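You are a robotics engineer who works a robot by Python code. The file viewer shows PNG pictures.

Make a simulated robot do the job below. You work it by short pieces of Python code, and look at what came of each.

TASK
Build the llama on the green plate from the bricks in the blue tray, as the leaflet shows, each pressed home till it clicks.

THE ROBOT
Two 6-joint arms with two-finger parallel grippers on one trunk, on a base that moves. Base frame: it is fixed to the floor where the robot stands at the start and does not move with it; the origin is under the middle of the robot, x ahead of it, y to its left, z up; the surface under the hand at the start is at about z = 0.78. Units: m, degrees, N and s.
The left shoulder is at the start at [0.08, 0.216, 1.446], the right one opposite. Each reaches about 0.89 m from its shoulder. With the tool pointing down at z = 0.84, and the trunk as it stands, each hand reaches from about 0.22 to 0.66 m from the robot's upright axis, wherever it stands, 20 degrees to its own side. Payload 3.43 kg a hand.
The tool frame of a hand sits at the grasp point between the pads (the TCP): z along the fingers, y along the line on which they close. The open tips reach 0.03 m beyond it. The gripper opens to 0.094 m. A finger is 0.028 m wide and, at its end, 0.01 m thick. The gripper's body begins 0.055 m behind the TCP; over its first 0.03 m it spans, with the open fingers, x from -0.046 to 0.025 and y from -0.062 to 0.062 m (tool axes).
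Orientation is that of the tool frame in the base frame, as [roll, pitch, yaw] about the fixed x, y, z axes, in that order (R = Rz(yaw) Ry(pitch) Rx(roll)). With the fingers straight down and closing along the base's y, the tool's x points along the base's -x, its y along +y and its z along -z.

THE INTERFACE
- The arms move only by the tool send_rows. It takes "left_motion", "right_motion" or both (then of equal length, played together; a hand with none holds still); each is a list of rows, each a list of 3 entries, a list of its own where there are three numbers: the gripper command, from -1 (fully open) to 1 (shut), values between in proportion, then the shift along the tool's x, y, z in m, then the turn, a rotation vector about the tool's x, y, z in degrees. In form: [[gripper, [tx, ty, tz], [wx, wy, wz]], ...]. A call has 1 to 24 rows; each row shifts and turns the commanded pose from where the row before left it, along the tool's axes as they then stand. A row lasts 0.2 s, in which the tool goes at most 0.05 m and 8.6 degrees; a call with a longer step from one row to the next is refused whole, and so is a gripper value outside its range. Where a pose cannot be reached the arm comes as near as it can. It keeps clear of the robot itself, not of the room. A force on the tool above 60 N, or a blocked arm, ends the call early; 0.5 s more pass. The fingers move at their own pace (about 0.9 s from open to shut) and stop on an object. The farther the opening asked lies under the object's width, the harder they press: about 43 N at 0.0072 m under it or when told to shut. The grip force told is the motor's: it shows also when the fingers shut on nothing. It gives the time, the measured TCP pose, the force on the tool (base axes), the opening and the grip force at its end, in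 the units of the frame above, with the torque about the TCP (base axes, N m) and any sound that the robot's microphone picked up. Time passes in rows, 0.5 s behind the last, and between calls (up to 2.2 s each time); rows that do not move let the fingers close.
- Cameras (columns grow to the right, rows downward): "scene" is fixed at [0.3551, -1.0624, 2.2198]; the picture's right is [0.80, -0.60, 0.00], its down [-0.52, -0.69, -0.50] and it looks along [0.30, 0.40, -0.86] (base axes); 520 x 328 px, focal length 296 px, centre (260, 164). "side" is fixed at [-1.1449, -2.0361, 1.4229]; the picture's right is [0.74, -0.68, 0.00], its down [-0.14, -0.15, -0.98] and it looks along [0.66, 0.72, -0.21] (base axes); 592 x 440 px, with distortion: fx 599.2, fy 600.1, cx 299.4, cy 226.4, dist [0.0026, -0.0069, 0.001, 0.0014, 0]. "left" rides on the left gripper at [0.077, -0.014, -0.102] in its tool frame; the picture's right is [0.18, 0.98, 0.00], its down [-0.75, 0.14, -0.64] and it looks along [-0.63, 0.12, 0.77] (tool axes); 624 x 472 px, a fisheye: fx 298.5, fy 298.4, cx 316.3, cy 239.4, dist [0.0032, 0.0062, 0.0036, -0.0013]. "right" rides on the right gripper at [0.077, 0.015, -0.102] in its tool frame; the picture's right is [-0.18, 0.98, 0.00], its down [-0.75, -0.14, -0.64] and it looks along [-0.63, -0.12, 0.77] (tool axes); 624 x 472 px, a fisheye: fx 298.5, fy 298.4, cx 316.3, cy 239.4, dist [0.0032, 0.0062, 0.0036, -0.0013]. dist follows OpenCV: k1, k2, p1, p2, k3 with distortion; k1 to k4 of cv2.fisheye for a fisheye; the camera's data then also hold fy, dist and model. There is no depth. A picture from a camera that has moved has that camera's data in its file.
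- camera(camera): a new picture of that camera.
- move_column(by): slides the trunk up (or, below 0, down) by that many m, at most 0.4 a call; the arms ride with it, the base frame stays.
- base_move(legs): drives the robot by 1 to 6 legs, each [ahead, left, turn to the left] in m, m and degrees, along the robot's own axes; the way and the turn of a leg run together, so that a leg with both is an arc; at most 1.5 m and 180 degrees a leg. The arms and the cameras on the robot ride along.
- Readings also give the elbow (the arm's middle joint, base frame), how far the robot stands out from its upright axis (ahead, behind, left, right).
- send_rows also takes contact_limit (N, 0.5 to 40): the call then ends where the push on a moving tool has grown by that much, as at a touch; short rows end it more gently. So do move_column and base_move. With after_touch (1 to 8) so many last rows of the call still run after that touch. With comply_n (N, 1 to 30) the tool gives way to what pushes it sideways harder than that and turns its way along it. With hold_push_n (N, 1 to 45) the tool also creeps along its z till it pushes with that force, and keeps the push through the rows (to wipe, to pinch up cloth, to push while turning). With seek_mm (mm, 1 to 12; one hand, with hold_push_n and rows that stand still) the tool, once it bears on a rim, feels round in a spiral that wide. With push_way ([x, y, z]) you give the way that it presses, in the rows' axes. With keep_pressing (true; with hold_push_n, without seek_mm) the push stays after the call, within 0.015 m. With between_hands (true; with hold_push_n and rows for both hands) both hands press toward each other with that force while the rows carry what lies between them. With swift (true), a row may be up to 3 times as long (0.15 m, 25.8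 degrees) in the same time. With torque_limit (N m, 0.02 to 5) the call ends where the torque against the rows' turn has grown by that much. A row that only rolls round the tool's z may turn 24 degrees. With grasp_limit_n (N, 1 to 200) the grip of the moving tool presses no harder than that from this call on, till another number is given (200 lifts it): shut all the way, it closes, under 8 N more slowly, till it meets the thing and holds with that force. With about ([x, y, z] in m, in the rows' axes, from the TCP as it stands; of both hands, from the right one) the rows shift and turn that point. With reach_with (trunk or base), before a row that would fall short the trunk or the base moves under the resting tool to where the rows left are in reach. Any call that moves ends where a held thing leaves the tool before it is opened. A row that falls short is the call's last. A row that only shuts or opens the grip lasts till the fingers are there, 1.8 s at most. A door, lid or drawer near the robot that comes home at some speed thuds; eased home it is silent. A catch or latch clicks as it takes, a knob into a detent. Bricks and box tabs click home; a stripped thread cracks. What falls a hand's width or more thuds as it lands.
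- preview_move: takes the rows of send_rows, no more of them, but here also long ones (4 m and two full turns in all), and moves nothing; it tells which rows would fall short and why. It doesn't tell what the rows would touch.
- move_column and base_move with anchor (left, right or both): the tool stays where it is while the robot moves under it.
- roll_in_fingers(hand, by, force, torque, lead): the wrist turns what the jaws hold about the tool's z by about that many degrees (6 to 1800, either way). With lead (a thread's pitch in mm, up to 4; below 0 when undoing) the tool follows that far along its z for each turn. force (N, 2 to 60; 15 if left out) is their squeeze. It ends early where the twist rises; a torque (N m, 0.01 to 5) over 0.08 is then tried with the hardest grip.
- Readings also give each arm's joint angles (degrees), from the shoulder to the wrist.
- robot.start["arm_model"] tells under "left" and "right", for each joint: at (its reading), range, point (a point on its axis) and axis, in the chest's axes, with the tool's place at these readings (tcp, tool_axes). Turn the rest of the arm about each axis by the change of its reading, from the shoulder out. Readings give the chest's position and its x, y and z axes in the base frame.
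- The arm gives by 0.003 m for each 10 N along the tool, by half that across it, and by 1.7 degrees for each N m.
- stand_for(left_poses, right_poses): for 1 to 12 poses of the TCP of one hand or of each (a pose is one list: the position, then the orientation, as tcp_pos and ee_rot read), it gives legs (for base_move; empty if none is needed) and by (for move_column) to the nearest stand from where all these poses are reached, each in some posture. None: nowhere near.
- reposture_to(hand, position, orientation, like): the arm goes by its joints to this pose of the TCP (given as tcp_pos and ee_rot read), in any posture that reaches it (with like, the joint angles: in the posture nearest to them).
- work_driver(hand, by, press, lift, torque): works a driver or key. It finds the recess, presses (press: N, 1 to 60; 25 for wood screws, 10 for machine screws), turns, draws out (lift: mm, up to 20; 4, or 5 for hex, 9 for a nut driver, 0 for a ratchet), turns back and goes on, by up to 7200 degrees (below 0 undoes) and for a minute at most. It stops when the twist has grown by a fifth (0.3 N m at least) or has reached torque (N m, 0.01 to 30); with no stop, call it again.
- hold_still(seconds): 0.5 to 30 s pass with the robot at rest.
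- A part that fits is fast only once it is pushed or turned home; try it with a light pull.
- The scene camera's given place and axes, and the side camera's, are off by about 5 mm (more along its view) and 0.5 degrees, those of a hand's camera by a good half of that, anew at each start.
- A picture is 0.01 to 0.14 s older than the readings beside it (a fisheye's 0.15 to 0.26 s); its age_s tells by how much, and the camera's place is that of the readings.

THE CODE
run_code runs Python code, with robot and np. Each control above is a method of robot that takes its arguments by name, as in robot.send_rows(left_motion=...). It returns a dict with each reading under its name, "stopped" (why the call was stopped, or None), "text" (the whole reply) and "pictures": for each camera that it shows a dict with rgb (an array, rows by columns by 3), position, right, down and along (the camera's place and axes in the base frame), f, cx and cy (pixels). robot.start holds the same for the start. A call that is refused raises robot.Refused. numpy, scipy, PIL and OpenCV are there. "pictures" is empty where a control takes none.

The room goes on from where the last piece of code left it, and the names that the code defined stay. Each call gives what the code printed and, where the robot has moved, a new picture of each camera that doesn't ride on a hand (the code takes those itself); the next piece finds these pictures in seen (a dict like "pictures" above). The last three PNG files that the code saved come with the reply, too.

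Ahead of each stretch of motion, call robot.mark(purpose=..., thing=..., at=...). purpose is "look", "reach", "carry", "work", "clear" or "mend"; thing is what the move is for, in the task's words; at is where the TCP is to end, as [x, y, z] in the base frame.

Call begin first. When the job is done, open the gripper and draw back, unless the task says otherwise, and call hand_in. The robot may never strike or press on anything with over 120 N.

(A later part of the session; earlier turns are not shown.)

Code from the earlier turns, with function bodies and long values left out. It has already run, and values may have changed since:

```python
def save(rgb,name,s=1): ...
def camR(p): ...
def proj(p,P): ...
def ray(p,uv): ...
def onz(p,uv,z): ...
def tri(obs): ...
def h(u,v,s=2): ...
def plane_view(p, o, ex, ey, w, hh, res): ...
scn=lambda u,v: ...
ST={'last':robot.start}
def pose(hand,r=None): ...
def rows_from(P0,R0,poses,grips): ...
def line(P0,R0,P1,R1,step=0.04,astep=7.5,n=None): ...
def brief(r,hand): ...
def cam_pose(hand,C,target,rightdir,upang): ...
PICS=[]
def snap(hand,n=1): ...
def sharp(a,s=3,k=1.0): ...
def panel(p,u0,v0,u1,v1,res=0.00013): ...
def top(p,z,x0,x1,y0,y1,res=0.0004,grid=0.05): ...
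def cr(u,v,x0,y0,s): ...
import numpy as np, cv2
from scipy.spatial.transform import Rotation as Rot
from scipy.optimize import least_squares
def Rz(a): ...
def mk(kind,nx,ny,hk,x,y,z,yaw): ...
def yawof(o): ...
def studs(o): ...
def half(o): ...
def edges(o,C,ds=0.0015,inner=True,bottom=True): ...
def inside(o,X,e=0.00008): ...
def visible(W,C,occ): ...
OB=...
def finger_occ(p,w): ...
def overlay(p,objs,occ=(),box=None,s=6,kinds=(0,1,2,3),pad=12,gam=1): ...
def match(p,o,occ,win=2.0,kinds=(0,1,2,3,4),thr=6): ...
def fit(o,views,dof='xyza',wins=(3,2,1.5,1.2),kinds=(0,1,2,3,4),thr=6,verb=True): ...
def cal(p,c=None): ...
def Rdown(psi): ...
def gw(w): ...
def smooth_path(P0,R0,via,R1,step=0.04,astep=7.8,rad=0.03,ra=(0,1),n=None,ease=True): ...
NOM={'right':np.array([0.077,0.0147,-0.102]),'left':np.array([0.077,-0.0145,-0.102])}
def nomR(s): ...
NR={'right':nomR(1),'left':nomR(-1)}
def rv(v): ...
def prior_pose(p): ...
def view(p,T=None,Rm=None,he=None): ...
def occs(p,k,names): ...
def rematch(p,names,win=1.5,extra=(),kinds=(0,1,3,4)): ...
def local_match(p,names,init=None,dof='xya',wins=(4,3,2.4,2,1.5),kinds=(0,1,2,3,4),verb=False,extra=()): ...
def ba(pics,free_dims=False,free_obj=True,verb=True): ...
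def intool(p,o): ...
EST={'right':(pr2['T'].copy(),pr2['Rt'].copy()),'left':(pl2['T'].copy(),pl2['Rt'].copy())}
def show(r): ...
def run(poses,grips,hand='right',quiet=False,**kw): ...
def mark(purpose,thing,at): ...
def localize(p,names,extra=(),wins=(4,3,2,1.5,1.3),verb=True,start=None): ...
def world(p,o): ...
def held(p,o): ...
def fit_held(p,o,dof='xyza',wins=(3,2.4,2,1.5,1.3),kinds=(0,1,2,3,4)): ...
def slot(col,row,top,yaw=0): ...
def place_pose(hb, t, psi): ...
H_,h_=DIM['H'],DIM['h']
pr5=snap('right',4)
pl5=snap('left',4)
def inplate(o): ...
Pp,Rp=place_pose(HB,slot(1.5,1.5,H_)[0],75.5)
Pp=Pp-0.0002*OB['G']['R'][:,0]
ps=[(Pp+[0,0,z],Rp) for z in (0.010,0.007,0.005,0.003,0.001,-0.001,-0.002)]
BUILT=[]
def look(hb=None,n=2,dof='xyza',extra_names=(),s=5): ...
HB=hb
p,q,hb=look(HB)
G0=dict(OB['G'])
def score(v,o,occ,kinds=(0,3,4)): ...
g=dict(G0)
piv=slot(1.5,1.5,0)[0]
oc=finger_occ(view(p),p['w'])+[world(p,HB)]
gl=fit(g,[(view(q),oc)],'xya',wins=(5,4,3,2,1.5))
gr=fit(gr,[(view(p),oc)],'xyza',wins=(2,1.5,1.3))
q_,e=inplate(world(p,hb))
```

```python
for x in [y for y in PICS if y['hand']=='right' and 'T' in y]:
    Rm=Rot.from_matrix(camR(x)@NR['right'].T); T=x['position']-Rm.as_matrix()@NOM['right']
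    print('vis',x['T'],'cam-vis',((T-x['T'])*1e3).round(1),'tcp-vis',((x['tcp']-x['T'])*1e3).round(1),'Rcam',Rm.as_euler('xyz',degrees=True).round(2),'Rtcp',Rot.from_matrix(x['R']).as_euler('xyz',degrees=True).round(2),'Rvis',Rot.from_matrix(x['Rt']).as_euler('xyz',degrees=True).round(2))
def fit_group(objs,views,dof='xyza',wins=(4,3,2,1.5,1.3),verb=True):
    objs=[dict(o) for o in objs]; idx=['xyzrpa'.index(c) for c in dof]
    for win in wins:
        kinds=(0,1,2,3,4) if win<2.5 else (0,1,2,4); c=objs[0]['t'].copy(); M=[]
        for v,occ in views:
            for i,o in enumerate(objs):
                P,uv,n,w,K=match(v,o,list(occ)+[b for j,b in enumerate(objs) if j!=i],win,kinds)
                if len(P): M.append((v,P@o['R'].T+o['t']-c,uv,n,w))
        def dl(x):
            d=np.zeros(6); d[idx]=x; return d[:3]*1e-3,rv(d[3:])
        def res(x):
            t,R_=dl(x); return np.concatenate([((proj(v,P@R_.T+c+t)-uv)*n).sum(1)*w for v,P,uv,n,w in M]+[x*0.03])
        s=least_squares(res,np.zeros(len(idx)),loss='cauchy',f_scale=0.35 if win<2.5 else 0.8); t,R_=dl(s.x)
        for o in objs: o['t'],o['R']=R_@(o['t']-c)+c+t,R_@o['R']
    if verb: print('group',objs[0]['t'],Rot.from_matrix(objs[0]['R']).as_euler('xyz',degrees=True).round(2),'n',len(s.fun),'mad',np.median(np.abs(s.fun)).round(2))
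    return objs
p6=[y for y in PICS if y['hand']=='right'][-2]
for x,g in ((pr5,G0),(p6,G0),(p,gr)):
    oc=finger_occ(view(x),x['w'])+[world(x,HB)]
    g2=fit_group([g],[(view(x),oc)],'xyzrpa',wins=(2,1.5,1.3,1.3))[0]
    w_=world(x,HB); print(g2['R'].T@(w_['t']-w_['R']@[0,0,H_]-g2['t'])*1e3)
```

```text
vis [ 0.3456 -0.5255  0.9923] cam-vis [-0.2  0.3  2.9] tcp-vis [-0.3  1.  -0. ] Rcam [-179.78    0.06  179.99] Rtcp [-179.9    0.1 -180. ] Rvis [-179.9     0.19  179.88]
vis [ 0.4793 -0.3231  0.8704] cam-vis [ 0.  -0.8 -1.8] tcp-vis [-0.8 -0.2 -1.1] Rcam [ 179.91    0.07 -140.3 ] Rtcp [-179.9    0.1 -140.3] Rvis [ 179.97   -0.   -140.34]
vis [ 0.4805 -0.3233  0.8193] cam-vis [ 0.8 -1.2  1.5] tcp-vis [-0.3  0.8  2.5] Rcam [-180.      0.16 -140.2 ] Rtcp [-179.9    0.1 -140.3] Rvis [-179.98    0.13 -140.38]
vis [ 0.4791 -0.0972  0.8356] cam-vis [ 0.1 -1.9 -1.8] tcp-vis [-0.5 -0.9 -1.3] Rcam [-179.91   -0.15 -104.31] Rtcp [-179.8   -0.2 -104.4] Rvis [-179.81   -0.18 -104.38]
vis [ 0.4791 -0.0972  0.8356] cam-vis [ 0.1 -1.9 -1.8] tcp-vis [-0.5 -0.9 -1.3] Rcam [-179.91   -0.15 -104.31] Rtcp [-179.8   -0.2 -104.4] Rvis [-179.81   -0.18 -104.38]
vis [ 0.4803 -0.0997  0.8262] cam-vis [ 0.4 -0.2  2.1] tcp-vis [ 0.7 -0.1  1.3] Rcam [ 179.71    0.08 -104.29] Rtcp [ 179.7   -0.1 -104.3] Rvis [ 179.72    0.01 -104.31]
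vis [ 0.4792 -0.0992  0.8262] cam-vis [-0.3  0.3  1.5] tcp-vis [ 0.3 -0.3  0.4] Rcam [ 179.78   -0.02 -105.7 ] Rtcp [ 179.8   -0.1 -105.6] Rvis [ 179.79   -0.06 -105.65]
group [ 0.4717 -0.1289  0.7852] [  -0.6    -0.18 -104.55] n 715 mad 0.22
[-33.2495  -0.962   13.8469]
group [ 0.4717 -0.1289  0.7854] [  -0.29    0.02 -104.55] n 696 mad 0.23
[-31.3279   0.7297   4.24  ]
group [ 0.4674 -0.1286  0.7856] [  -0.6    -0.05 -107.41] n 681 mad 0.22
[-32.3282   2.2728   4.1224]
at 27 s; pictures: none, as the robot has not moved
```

```python
ZG=0.7852
def look(hb=None,n=1,dof='xyza',s=4,wins=(6,4,3,2,1.5,1.3),left=True):
    p=snap('right',n); p['w']=ST['last']['right_width']; q=snap('left',n); q['w']=ST['last']['left_width']
    T,Rm=prior_pose(p); Te,Re=EST['right']
    if np.linalg.norm(T-Te)<0.004 and Rot.from_matrix(Rm.T@Re).magnitude()<0.015:
        T=(T+Te)/2; Rm=Rot.from_matrix([Rm,Re]).mean().as_matrix()
    p['T'],p['Rt']=T,Rm; names=['G']+BUILT
    if hb and dof: hb=fit_held(p,hb,dof)
    v=view(p); fo=finger_occ(v,p['w']); oc=fo+([world(p,hb)] if hb else [])
    objs=fit_group([OB[k] for k in names],[(v,oc)],'xyza',wins)
    dz=ZG-objs[0]['t'][2]; p['T']=p['T']+[0,0,dz]
    for k,o in zip(names,objs): o['t']=o['t']+[0,0,dz]; OB[k]=o
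    print('vs est',((p['T']-Te)*1e3).round(1)); EST['right']=(p['T'],p['Rt']); fo=finger_occ(view(p),p['w'])
    if hb:
        w_=world(p,hb); q_,e=inplate(dict(w_,t=w_['t']-w_['R']@[0,0,half(hb)[2]])); print('in plate: col %.3f row %.3f bottom %.2f mm'%(q_[0]/.016+3.5,q_[1]/.016+1.5,q_[2]*1e3),e); objs=objs+[w_]
    q['T'],q['Rt']=pl5['T'],pl5['Rt']
    a=overlay(view(p),objs,fo,s=s,gam=0.8); b=overlay(view(q),objs,fo,s=6,gam=0.8)[::-1,::-1]
    Hh=max(a.shape[0],b.shape[0]); pad=lambda x:np.pad(x,((0,Hh-x.shape[0]),(0,0),(0,0)))
    save(np.hstack([pad(a),pad(b)]),'a.png')
    return p,q,hb
OB['G']['t'][2]=ZG; p['T'][2]-=0.0003; EST['right']=(p['T'],p['Rt'])
Pp,Rp=place_pose(HB,slot(1.5,1.5,H_)[0],73)
mark('mend','white 2x2 brick (hind leg)',Pp+[0,0,0.008])
r=run([(p['T']+[0,0,0.004],p['Rt']),(Pp+[0,0,0.008],Rp),(Pp+[0,0,0.008],Rp)],1)
p,q,hb=look(HB)
```

```text
t: 27.5 | tcp_pos: [0.4761, -0.0966, 0.827] | ee_rot: [179.8, 0.0, -106.4] | wrist_force: [0.4, -0.3, -0.6] | wrist_torque: [0.03, -0.01, 0.03] | width: 0.0304 | grasp_force: 42.7 | joint angles: [-16.6, 10.4, 0.0, 74.8, 0.1, -85.4, -57.0] | stopped: None
held mm [-0.87  0.07 17.37] rot [0.01 0.13 0.16]
group [ 0.4656 -0.1279  0.7861] [   0.      0.   -106.81] n 663 mad 0.24
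vs est [ 0.3  1.9 -3.2]
in plate: col 1.391 row 1.614 bottom 4.85 mm [   0.17    0.13 -179.42]
at 27 s; pictures: scene, side, a.png
```

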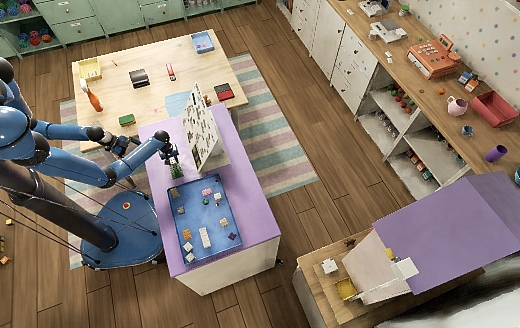

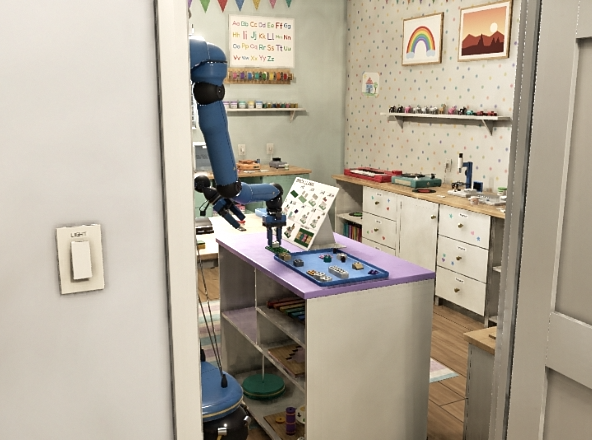

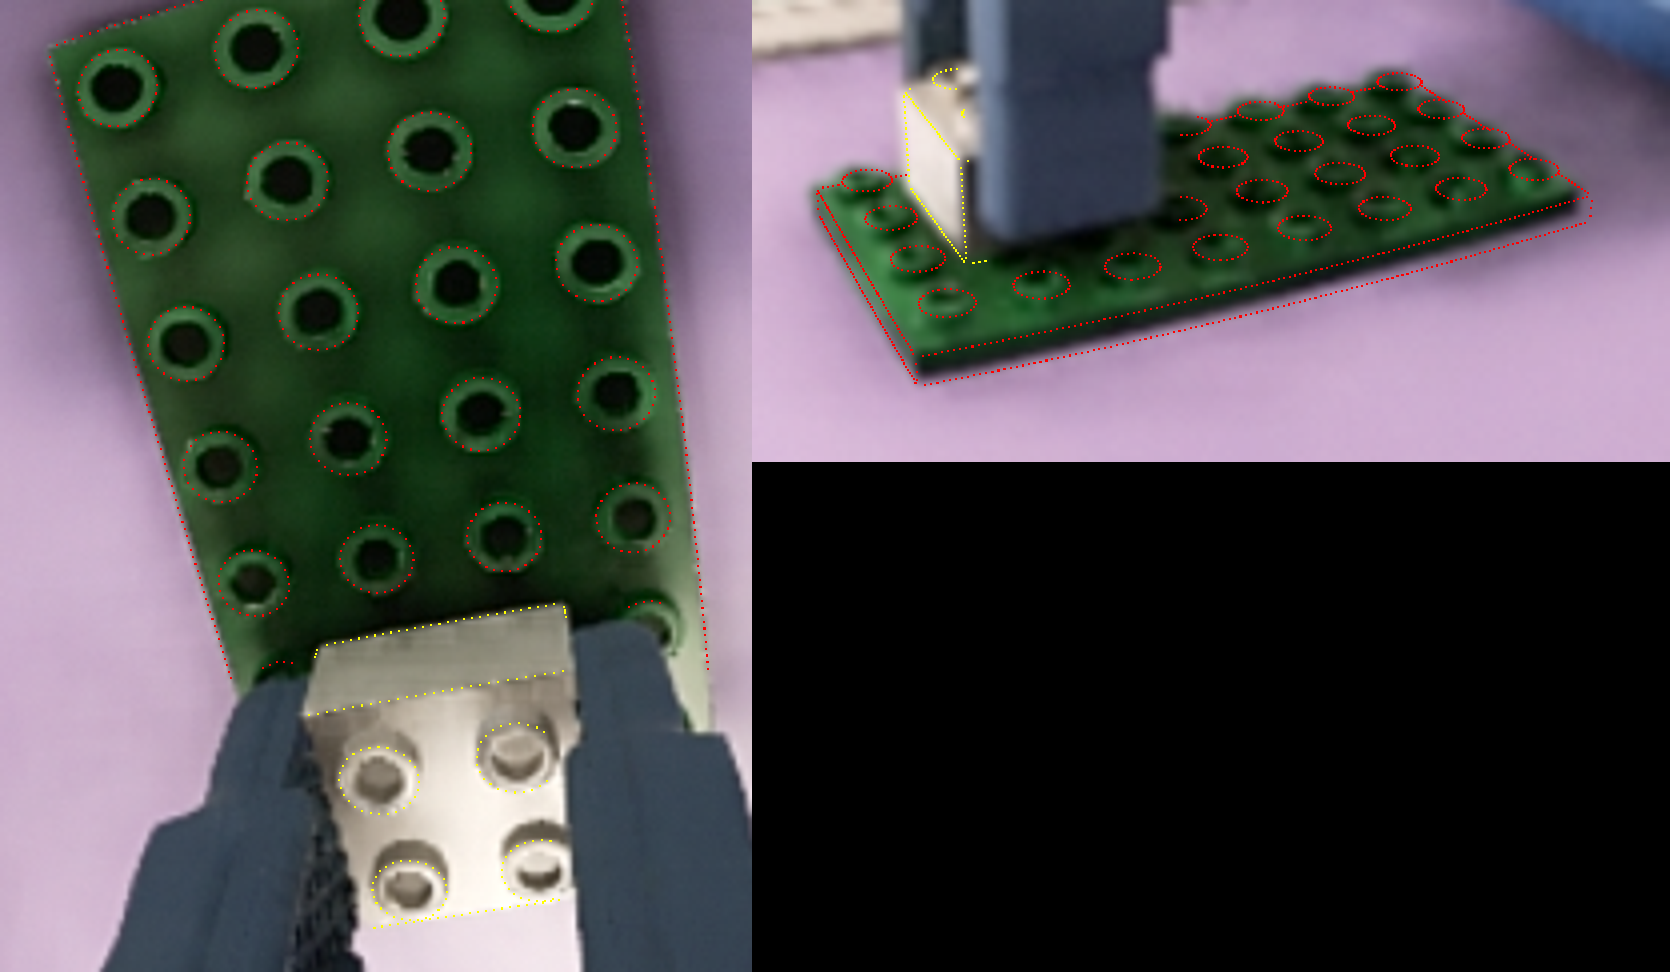

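```python
Pp,Rp=place_pose(HB,slot(1.5,1.5,H_)[0],73)
print('cmd',OB['G']['R'].T@(Pp+[0,0,0.006]-p['T'])*1e3)
mark('mend','white 2x2 brick (hind leg)',Pp+[0,0,0.006])
r=run([(Pp+[0,0,0.006],Rp)]*2,1)
p,q,hb=look(HB)
def leftcheck(p,q,hb,dof='xyz',s=12):
    q['T'],q['Rt']=pl5['T'],pl5['Rt']; v=view(q); fo=finger_occ(view(p),p['w']); w_=world(p,hb)
    objs=[OB[k] for k in ['G']+BUILT]; g=fit_group(objs,[(v,fo+[w_])],'xy',verb=False); d=g[0]['t']-objs[0]['t']; print('left shift',d*1e3)
    q['T']=q['T']-d; v=view(q); u=proj(v,w_['t']).astype(int)
    save(overlay(v,objs+[w_],fo,box=(u[0]-60,u[1]-50,u[0]+50,u[1]+25),s=s,gam=0.8)[::-1,::-1],'b.png')
leftcheck(p,q,hb)
```

```text
cmd [ 1.804  -1.9155  1.1664]
t: 28.0 | tcp_pos: [0.4744, -0.0975, 0.8284] | ee_rot: [179.9, 0.0, -106.8] | wrist_force: [0.1, 0.3, -0.8] | wrist_torque: [0.0, 0.02, -0.03] | width: 0.0304 | grasp_force: 42.4 | joint angles: [-16.5, 9.9, 0.0, 75.8, 0.1, -85.8, -56.7] | stopped: None
held mm [-0.88  0.09 17.35] rot [0.01 0.13 0.05]
group [ 0.4665 -0.1282  0.7866] [   0.      0.   -106.15] n 675 mad 0.25
vs est [-0.1 -0.  -0.8]
in plate: col 1.502 row 1.456 bottom 5.25 mm [  0.11   0.13 179.38]
left shift [1.5841 0.6157 0.    ]
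at 28 s; pictures: scene, side, a.png, b.png
```

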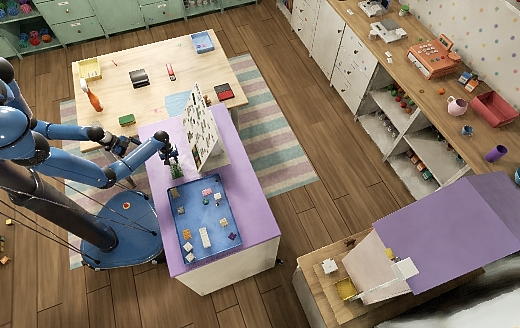

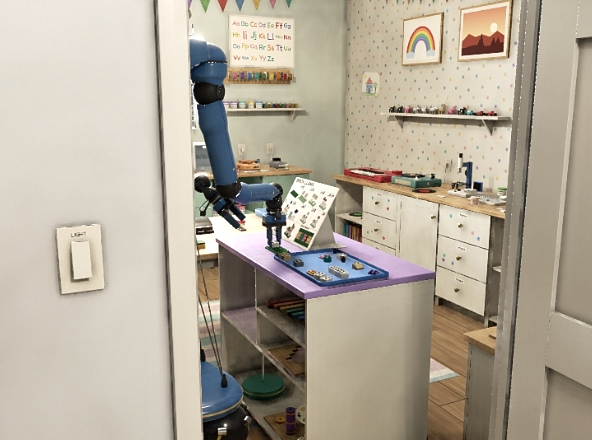

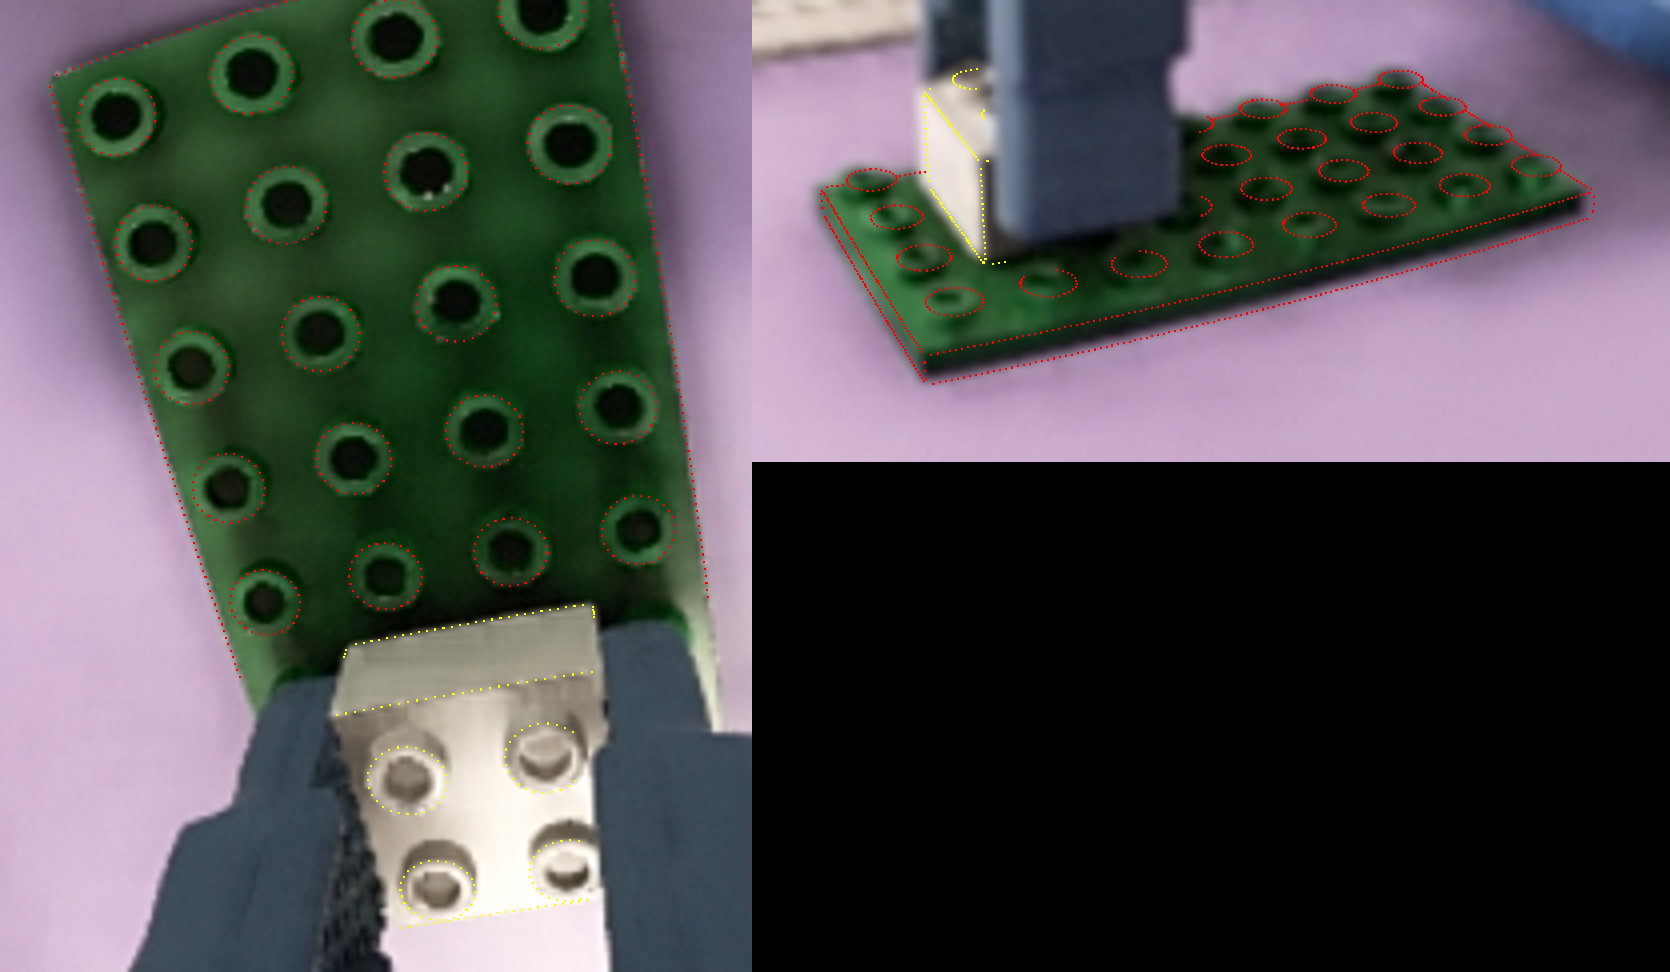

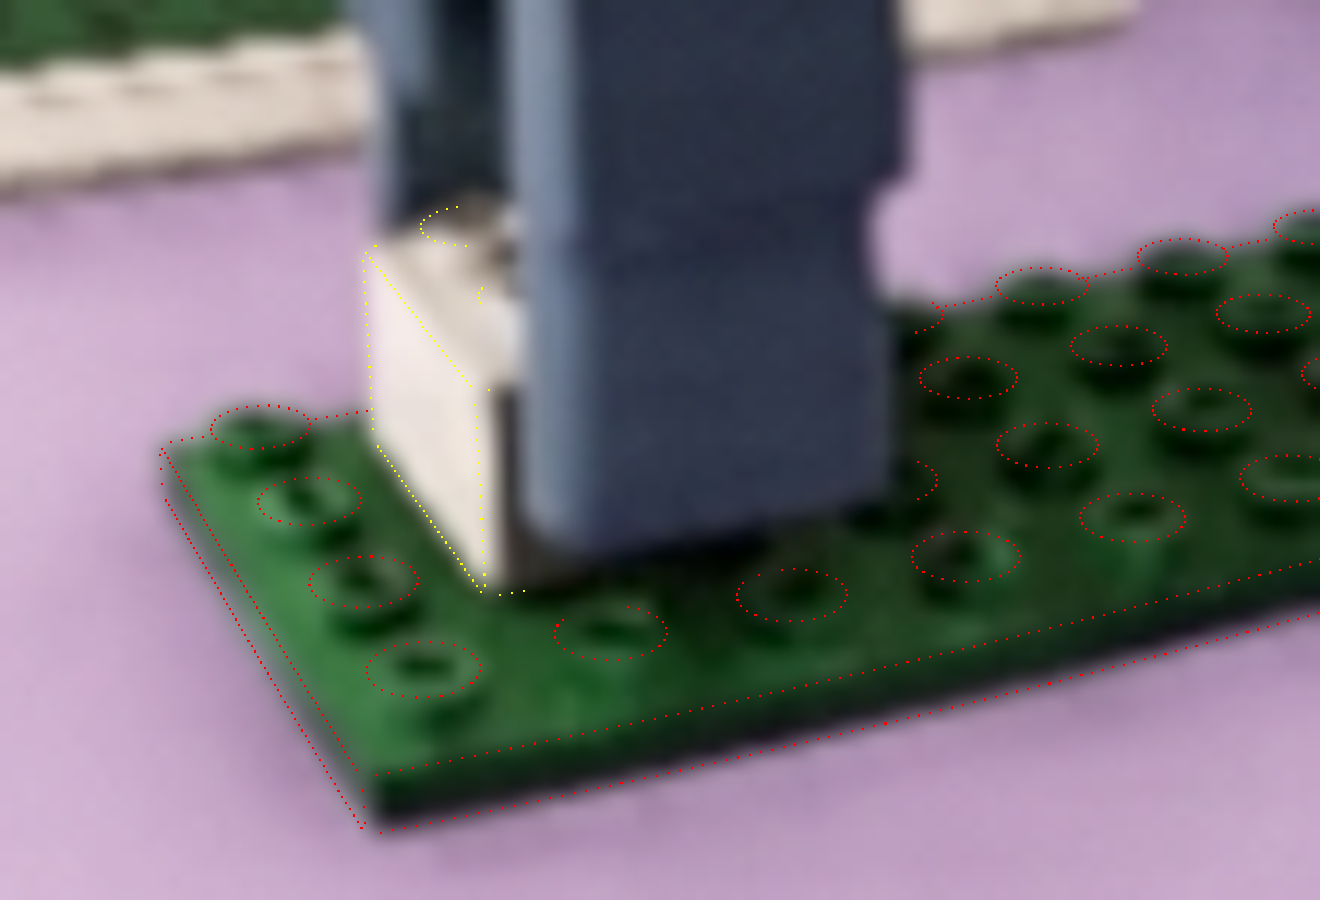

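```python
print(p['age_s'],p['position'])
p,q,hb=look(HB); print(p['age_s'],p['position'])
r=robot.hold_still(seconds=0.5); ST['last']=r; show(r)
p,q,hb=look(HB); print(p['age_s'],p['position'])
```

```text
0.215 [ 0.4389 -0.1685  0.9319]
held mm [-0.86  0.1  17.32] rot [0.01 0.13 0.15]
group [ 0.4665 -0.1283  0.7863] [   0.      0.   -106.17] n 679 mad 0.25
vs est [-0. -0. -0.]
in plate: col 1.503 row 1.454 bottom 5.27 mm [  0.16   0.14 179.5 ]
0.215 [ 0.4389 -0.1685  0.9319]
t: 28.5 | tcp_pos: [0.4747, -0.0973, 0.8284] | ee_rot: [179.9, 0.0, -106.8] | wrist_force: [0.0, 0.1, 0.4] | mean force: [0.17, -0.33, 0.21] | wrist_torque: [0.03, 0.01, 0.02] | width: 0.0304 | grasp_force: 42.8 | joint angles: [-16.5, 9.9, 0.0, 75.8, 0.1, -85.9, -56.7] | stopped: None
held mm [-0.9   0.07 17.43] rot [0.01 0.13 0.09]
group [ 0.4682 -0.1281  0.7856] [   0.      0.   -105.69] n 689 mad 0.2
vs est [0.1 0.1 0.7]
in plate: col 1.531 row 1.377 bottom 5.82 mm [  0.19   0.14 178.96]
0.226 [ 0.4392 -0.1683  0.9319]
at 29 s; pictures: scene, side, a.png
```

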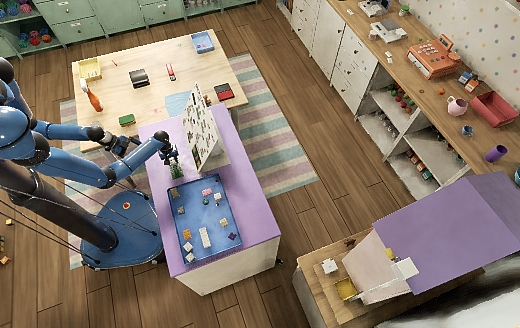

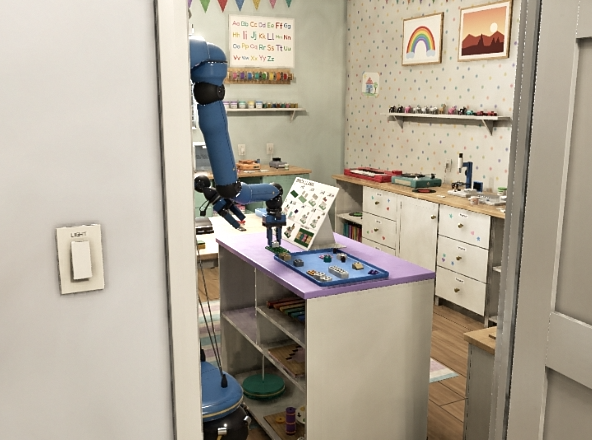

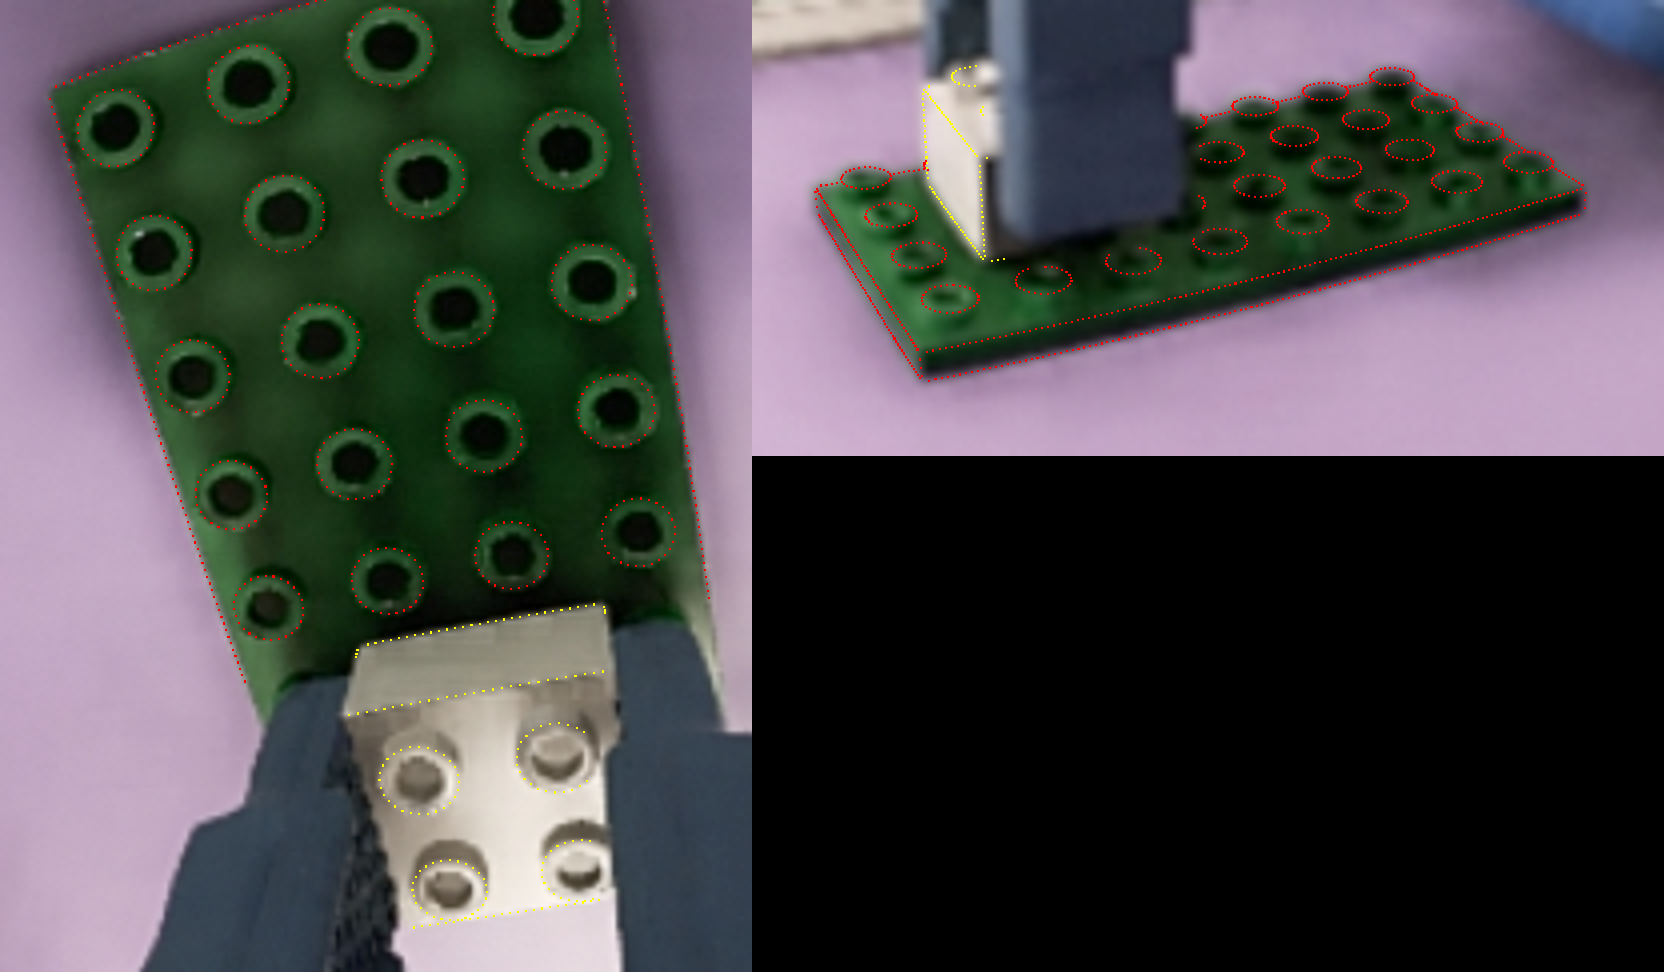

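```python
def settle():
    r=robot.hold_still(seconds=0.5); ST['last']=r; return r
Pp,Rp=place_pose(HB,slot(1.5,1.5,H_)[0],73)
mark('mend','white 2x2 brick (hind leg)',Pp+[0,0,0.005])
r=run([(Pp+[0,0,0.005],Rp)],1,quiet=True); show(settle())
p,q,hb=look(HB); leftcheck(p,q,hb)
```

```text
t: 29.6 | tcp_pos: [0.4773, -0.0979, 0.8274] | ee_rot: [-179.7, 0.2, -105.5] | wrist_force: [-0.5, -0.2, -0.8] | mean force: [0.04, 0.11, 0.02] | wrist_torque: [-0.01, 0.01, -0.01] | width: 0.0304 | grasp_force: 43.4 | joint angles: [-16.5, 10.0, 0.0, 75.4, 0.0, -85.1, -58.1] | stopped: None
held mm [-0.91  0.08 17.41] rot [0.02 0.13 0.15]
group [ 0.4681 -0.1282  0.7863] [   0.     0.  -105.8] n 686 mad 0.24
vs est [ 0.3 -0.1 -0.3]
in plate: col 1.488 row 1.527 bottom 4.62 mm [  -0.11    0.03 -179.64]
left shift [0.1912 0.6401 0.    ]
at 30 s; pictures: scene, side, a.png, b.png
```

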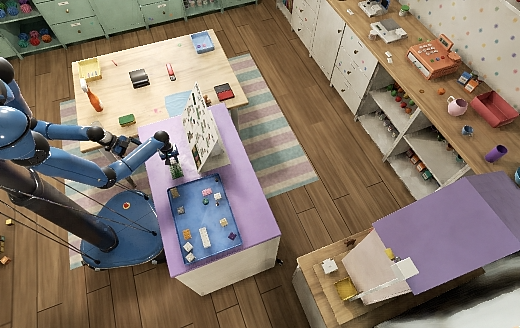

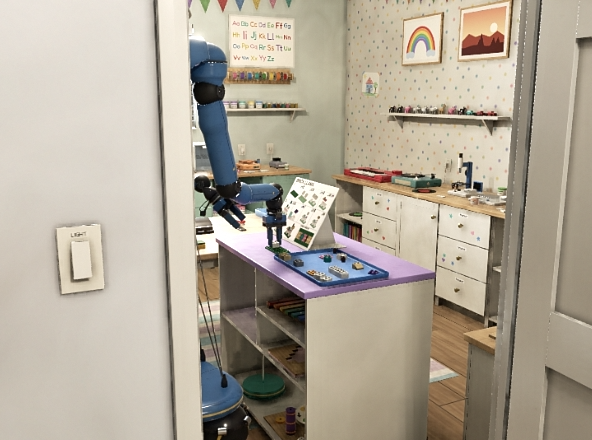

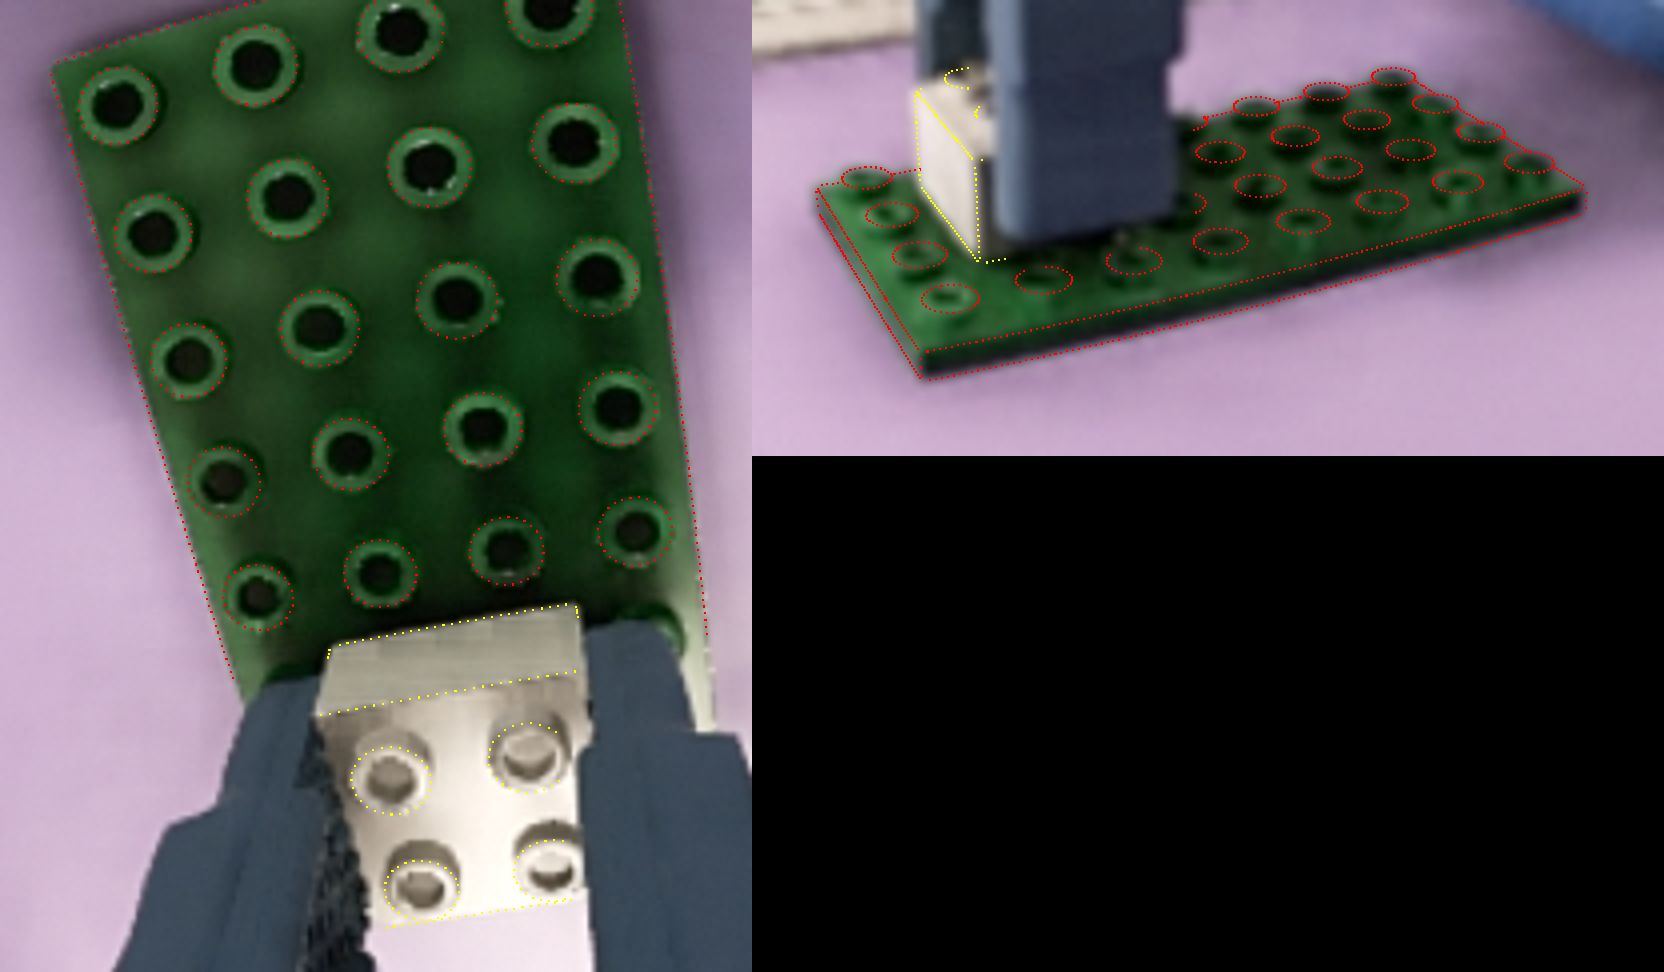

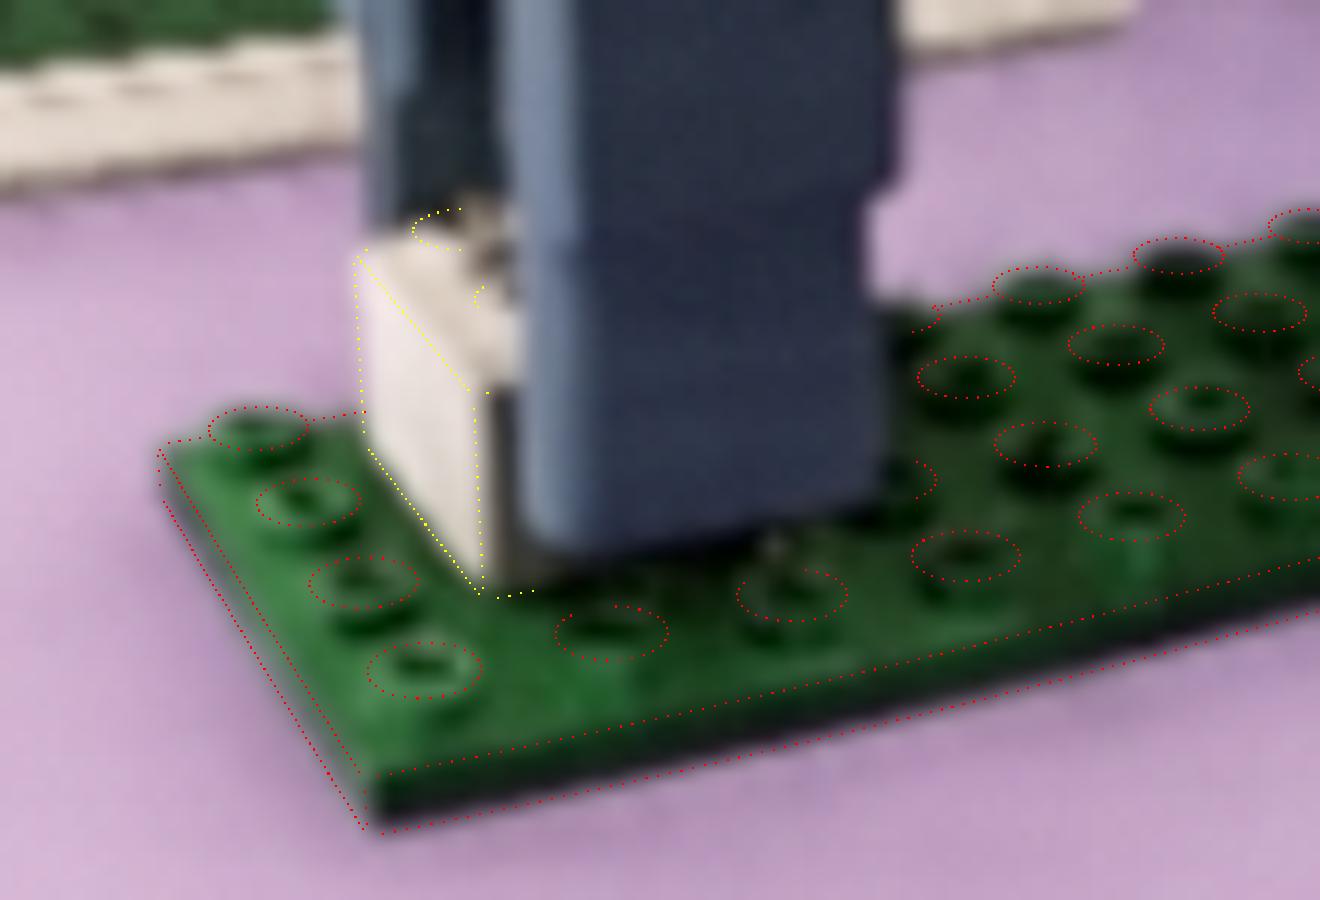

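```python
Pp,Rp=place_pose(HB,slot(1.49,1.505,H_)[0],73)
mark('work','white 2x2 brick (hind leg)',Pp)
r=run([(Pp+[0,0,z],Rp) for z in np.arange(0.004,-0.0095,-0.0015)],1,contact_limit=22); show(settle())
p,q,hb=look(HB); leftcheck(p,q,hb)
```

```text
t: 31.9 | tcp_pos: [0.478, -0.0986, 0.8273] | ee_rot: [-179.9, 0.1, -105.9] | wrist_force: [0.6, -0.6, 2.9] | wrist_torque: [-0.02, 0.03, 0.01] | width: 0.0304 | grasp_force: 43.1 | joint angles: [-16.4, 10.2, 0.0, 75.1, 0.1, -85.2, -57.7] | stopped in row 9 (right hand): the force on the tool changed by as much as was asked; the commanded pose now lies on the row's line, as far along as the tool got | stopped: stopped in row 9 (right hand): the force on the tool changed by as much as was asked; the commanded pose now lies on the row's line, as far along as the tool got
t: 32.5 | tcp_pos: [0.4764, -0.0986, 0.8274] | ee_rot: [-179.9, 0.1, -105.9] | wrist_force: [0.9, 0.0, 3.8] | mean force: [0.39, -0.23, 2.94] | wrist_torque: [0.02, 0.05, 0.02] | width: 0.0304 | grasp_force: 42.9 | joint angles: [-16.4, 10.0, 0.0, 75.3, 0.1, -85.2, -57.7] | stopped: None
held mm [-0.95  0.04 17.52] rot [0.02 0.13 0.19]
group [ 0.468  -0.1278  0.7864] [   0.      0.   -105.58] n 688 mad 0.2
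vs est [-0.9 -0.2 -1.3]
in plate: col 1.541 row 1.558 bottom 4.13 mm [ -0.08  -0.01 179.87]
left shift [-0.0604  0.9798  0.    ]
at 32 s; pictures: scene, side, a.png, b.png
```

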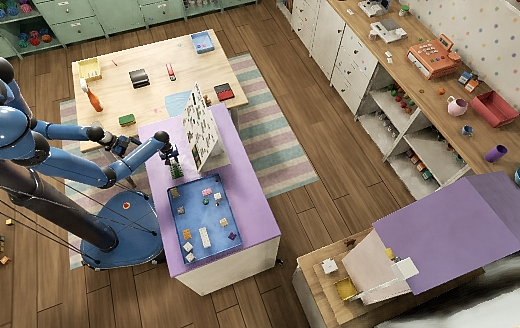

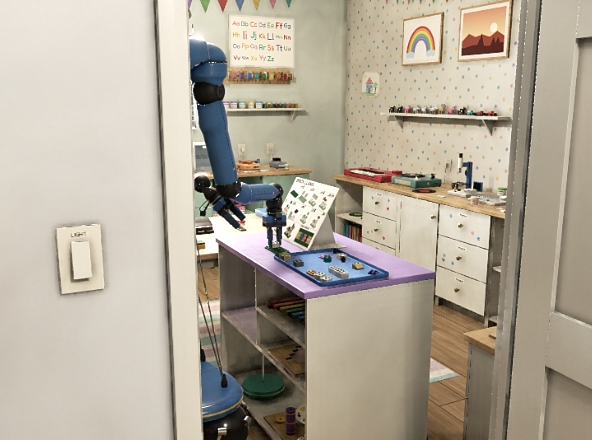

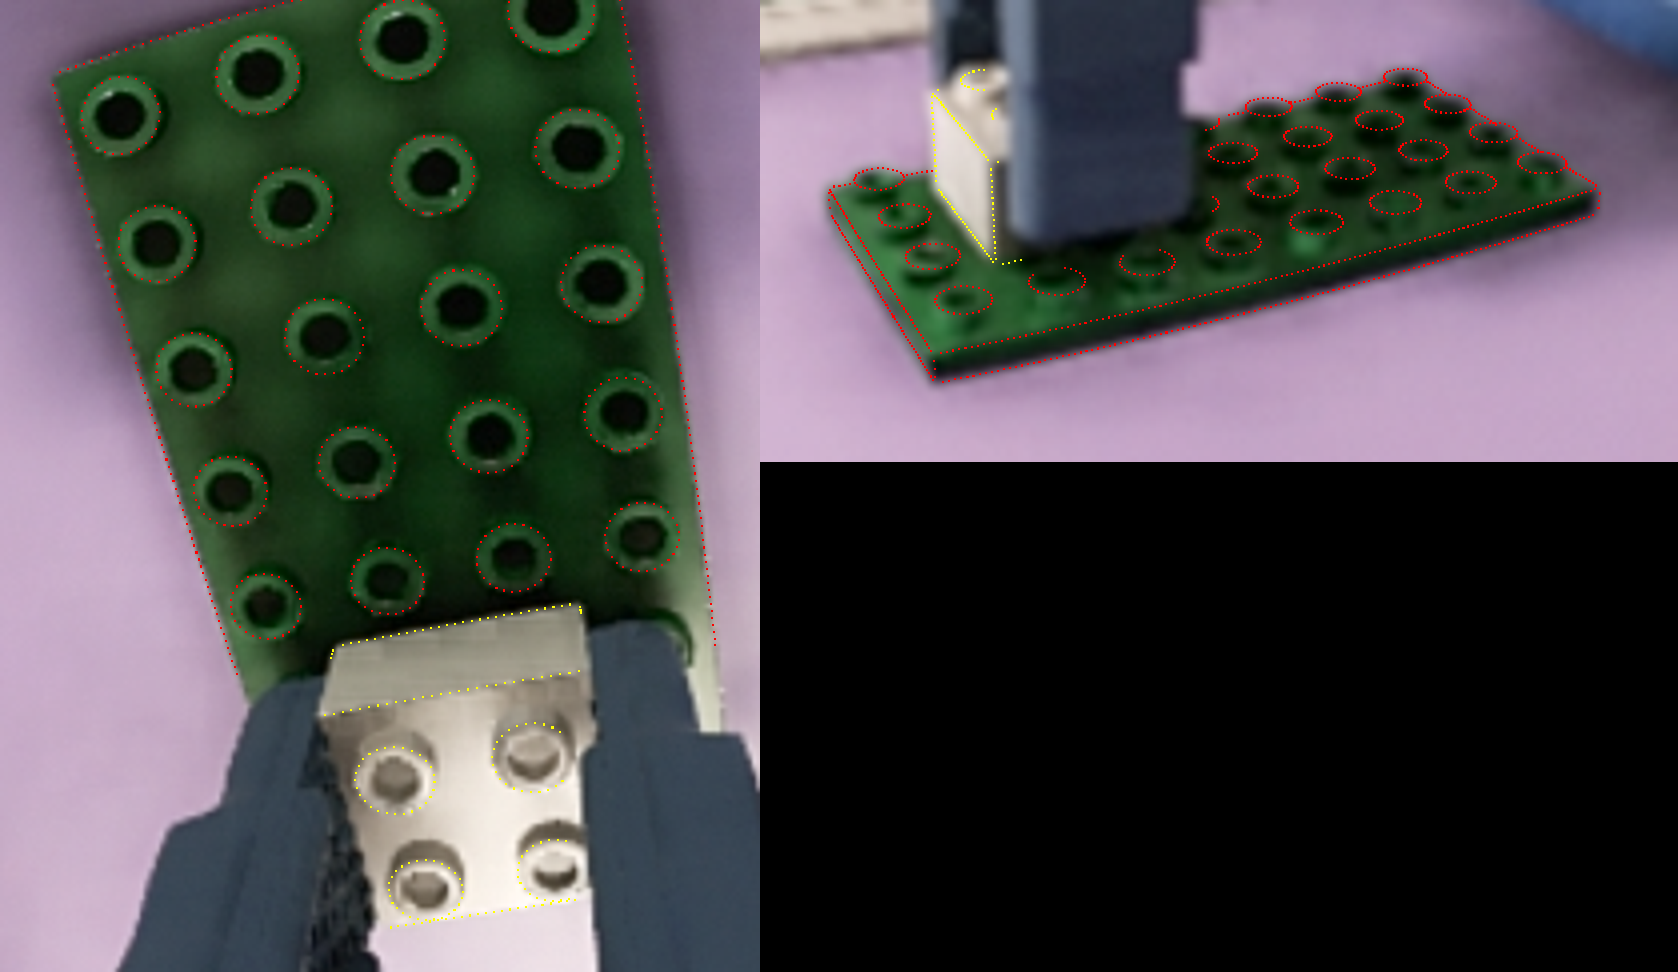

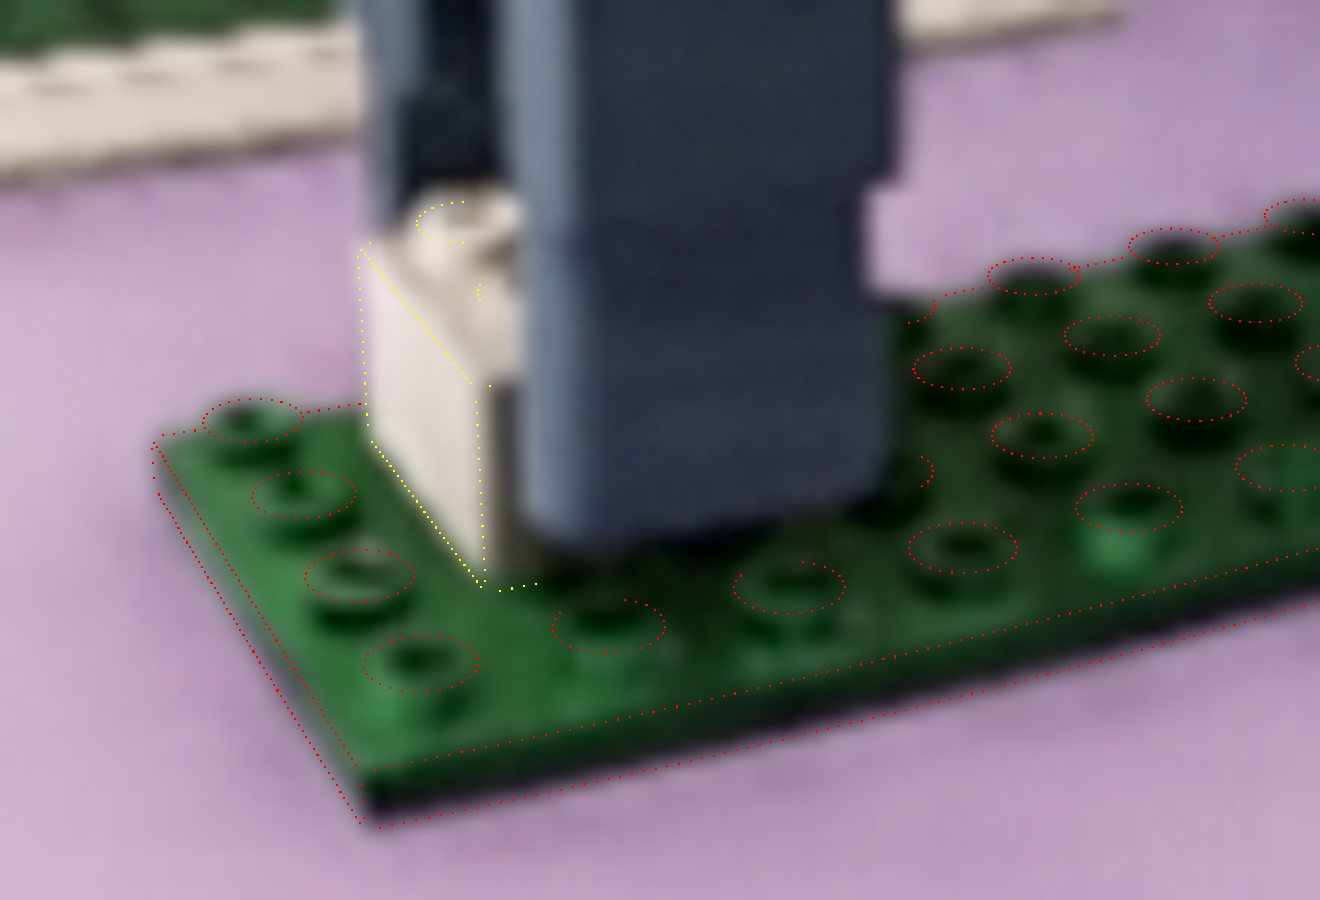

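```python
LP=[y for y in PICS if y['hand']=='left']; RP=[y for y in PICS if y['hand']=='right']
def shift(a,b,box):
    x0,y0,x1,y1=box; A=cv2.cvtColor(a['rgb'],cv2.COLOR_RGB2GRAY).astype(np.float32); B=cv2.cvtColor(b['rgb'],cv2.COLOR_RGB2GRAY).astype(np.float32)
    W=np.array([[1,0,x0],[0,1,y0]],np.float32)
    try: c,W=cv2.findTransformECC(A[y0:y1,x0:x1].copy(),B,W,cv2.MOTION_TRANSLATION,(3,100,1e-6),None,1)
    except Exception as e: return np.array([np.nan,np.nan])
    return (W[:,2]-[x0,y0]).round(2)
u=proj(view(q),world(p,hb)['t']).astype(int); print(u,len(LP))
ref=LP[-2]
for i,x in enumerate(LP[3:]):
    print(i+3,'bg',shift(ref,x,(420,120,520,200)),'tray',shift(ref,x,(120,120,200,180)),'plate far',shift(ref,x,(248,115,310,155)),'plate near',shift(ref,x,(335,92,385,116)),'hand',shift(ref,x,(u[0]-36,u[1]-6,u[0]+24,u[1]+14)))
save(np.hstack([RP[-2]['rgb'][100:250,235:385],RP[-1]['rgb'][100:250,235:385]]),'a.png',6)
save((255*(np.hstack([LP[-2]['rgb'][90:180,290:390][::-1,::-1],LP[-1]['rgb'][90:180,290:390][::-1,::-1]])/255.)**0.6),'b.png',9)
```

```text
[344 142] 13
3 bg [ 0.05 -0.01] tray [-0.05  0.09] plate far [2.07 1.54] plate near [0.13 1.58] hand [1.29 5.24]
4 bg [ 0.05 -0.01] tray [-0.05  0.1 ] plate far [2.07 1.54] plate near [0.12 1.58] hand [1.29 5.22]
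5 bg [0.07 0.13] tray [-0.11  0.26] plate far [2.29 1.7 ] plate near [0.13 1.81] hand [0.5  1.29]
6 bg [ 0.37 -0.3 ] tray [ 0.42 -0.17] plate far [ 0.01 -0.07] plate near [-0.16 -0.2 ] hand [ 0.51 -0.01]
7 bg [-0.23  0.05] tray [-0.32 -0.03] plate far [-0.34  0.  ] plate near [-0.45 -0.03] hand [1.52 0.12]
8 bg [-0.09  0.  ] tray [-0.1  -0.03] plate far [-0.1  -0.08] plate near [-0.12 -0.08] hand [-0.43  0.07]
9 bg [-0.08  0.03] tray [-0.11 -0.03] plate far [-0.11 -0.08] plate near [-0.13 -0.09] hand [-0.43  0.09]
10 bg [-0.02 -0.  ] tray [-0.01 -0.02] plate far [-0.03 -0.06] plate near [-0.02 -0.05] hand [-1.04  0.67]
11 bg [0. 0.] tray [0. 0.] plate far [0. 0.] plate near [0. 0.] hand [0. 0.]
12 bg [-0.15 -0.08] tray [-0.01 -0.05] plate far [ 0.28 -0.23] plate near [ 0.46 -0.46] hand [-0.1   0.08]
at 32 s; pictures: a.png, b.png
```

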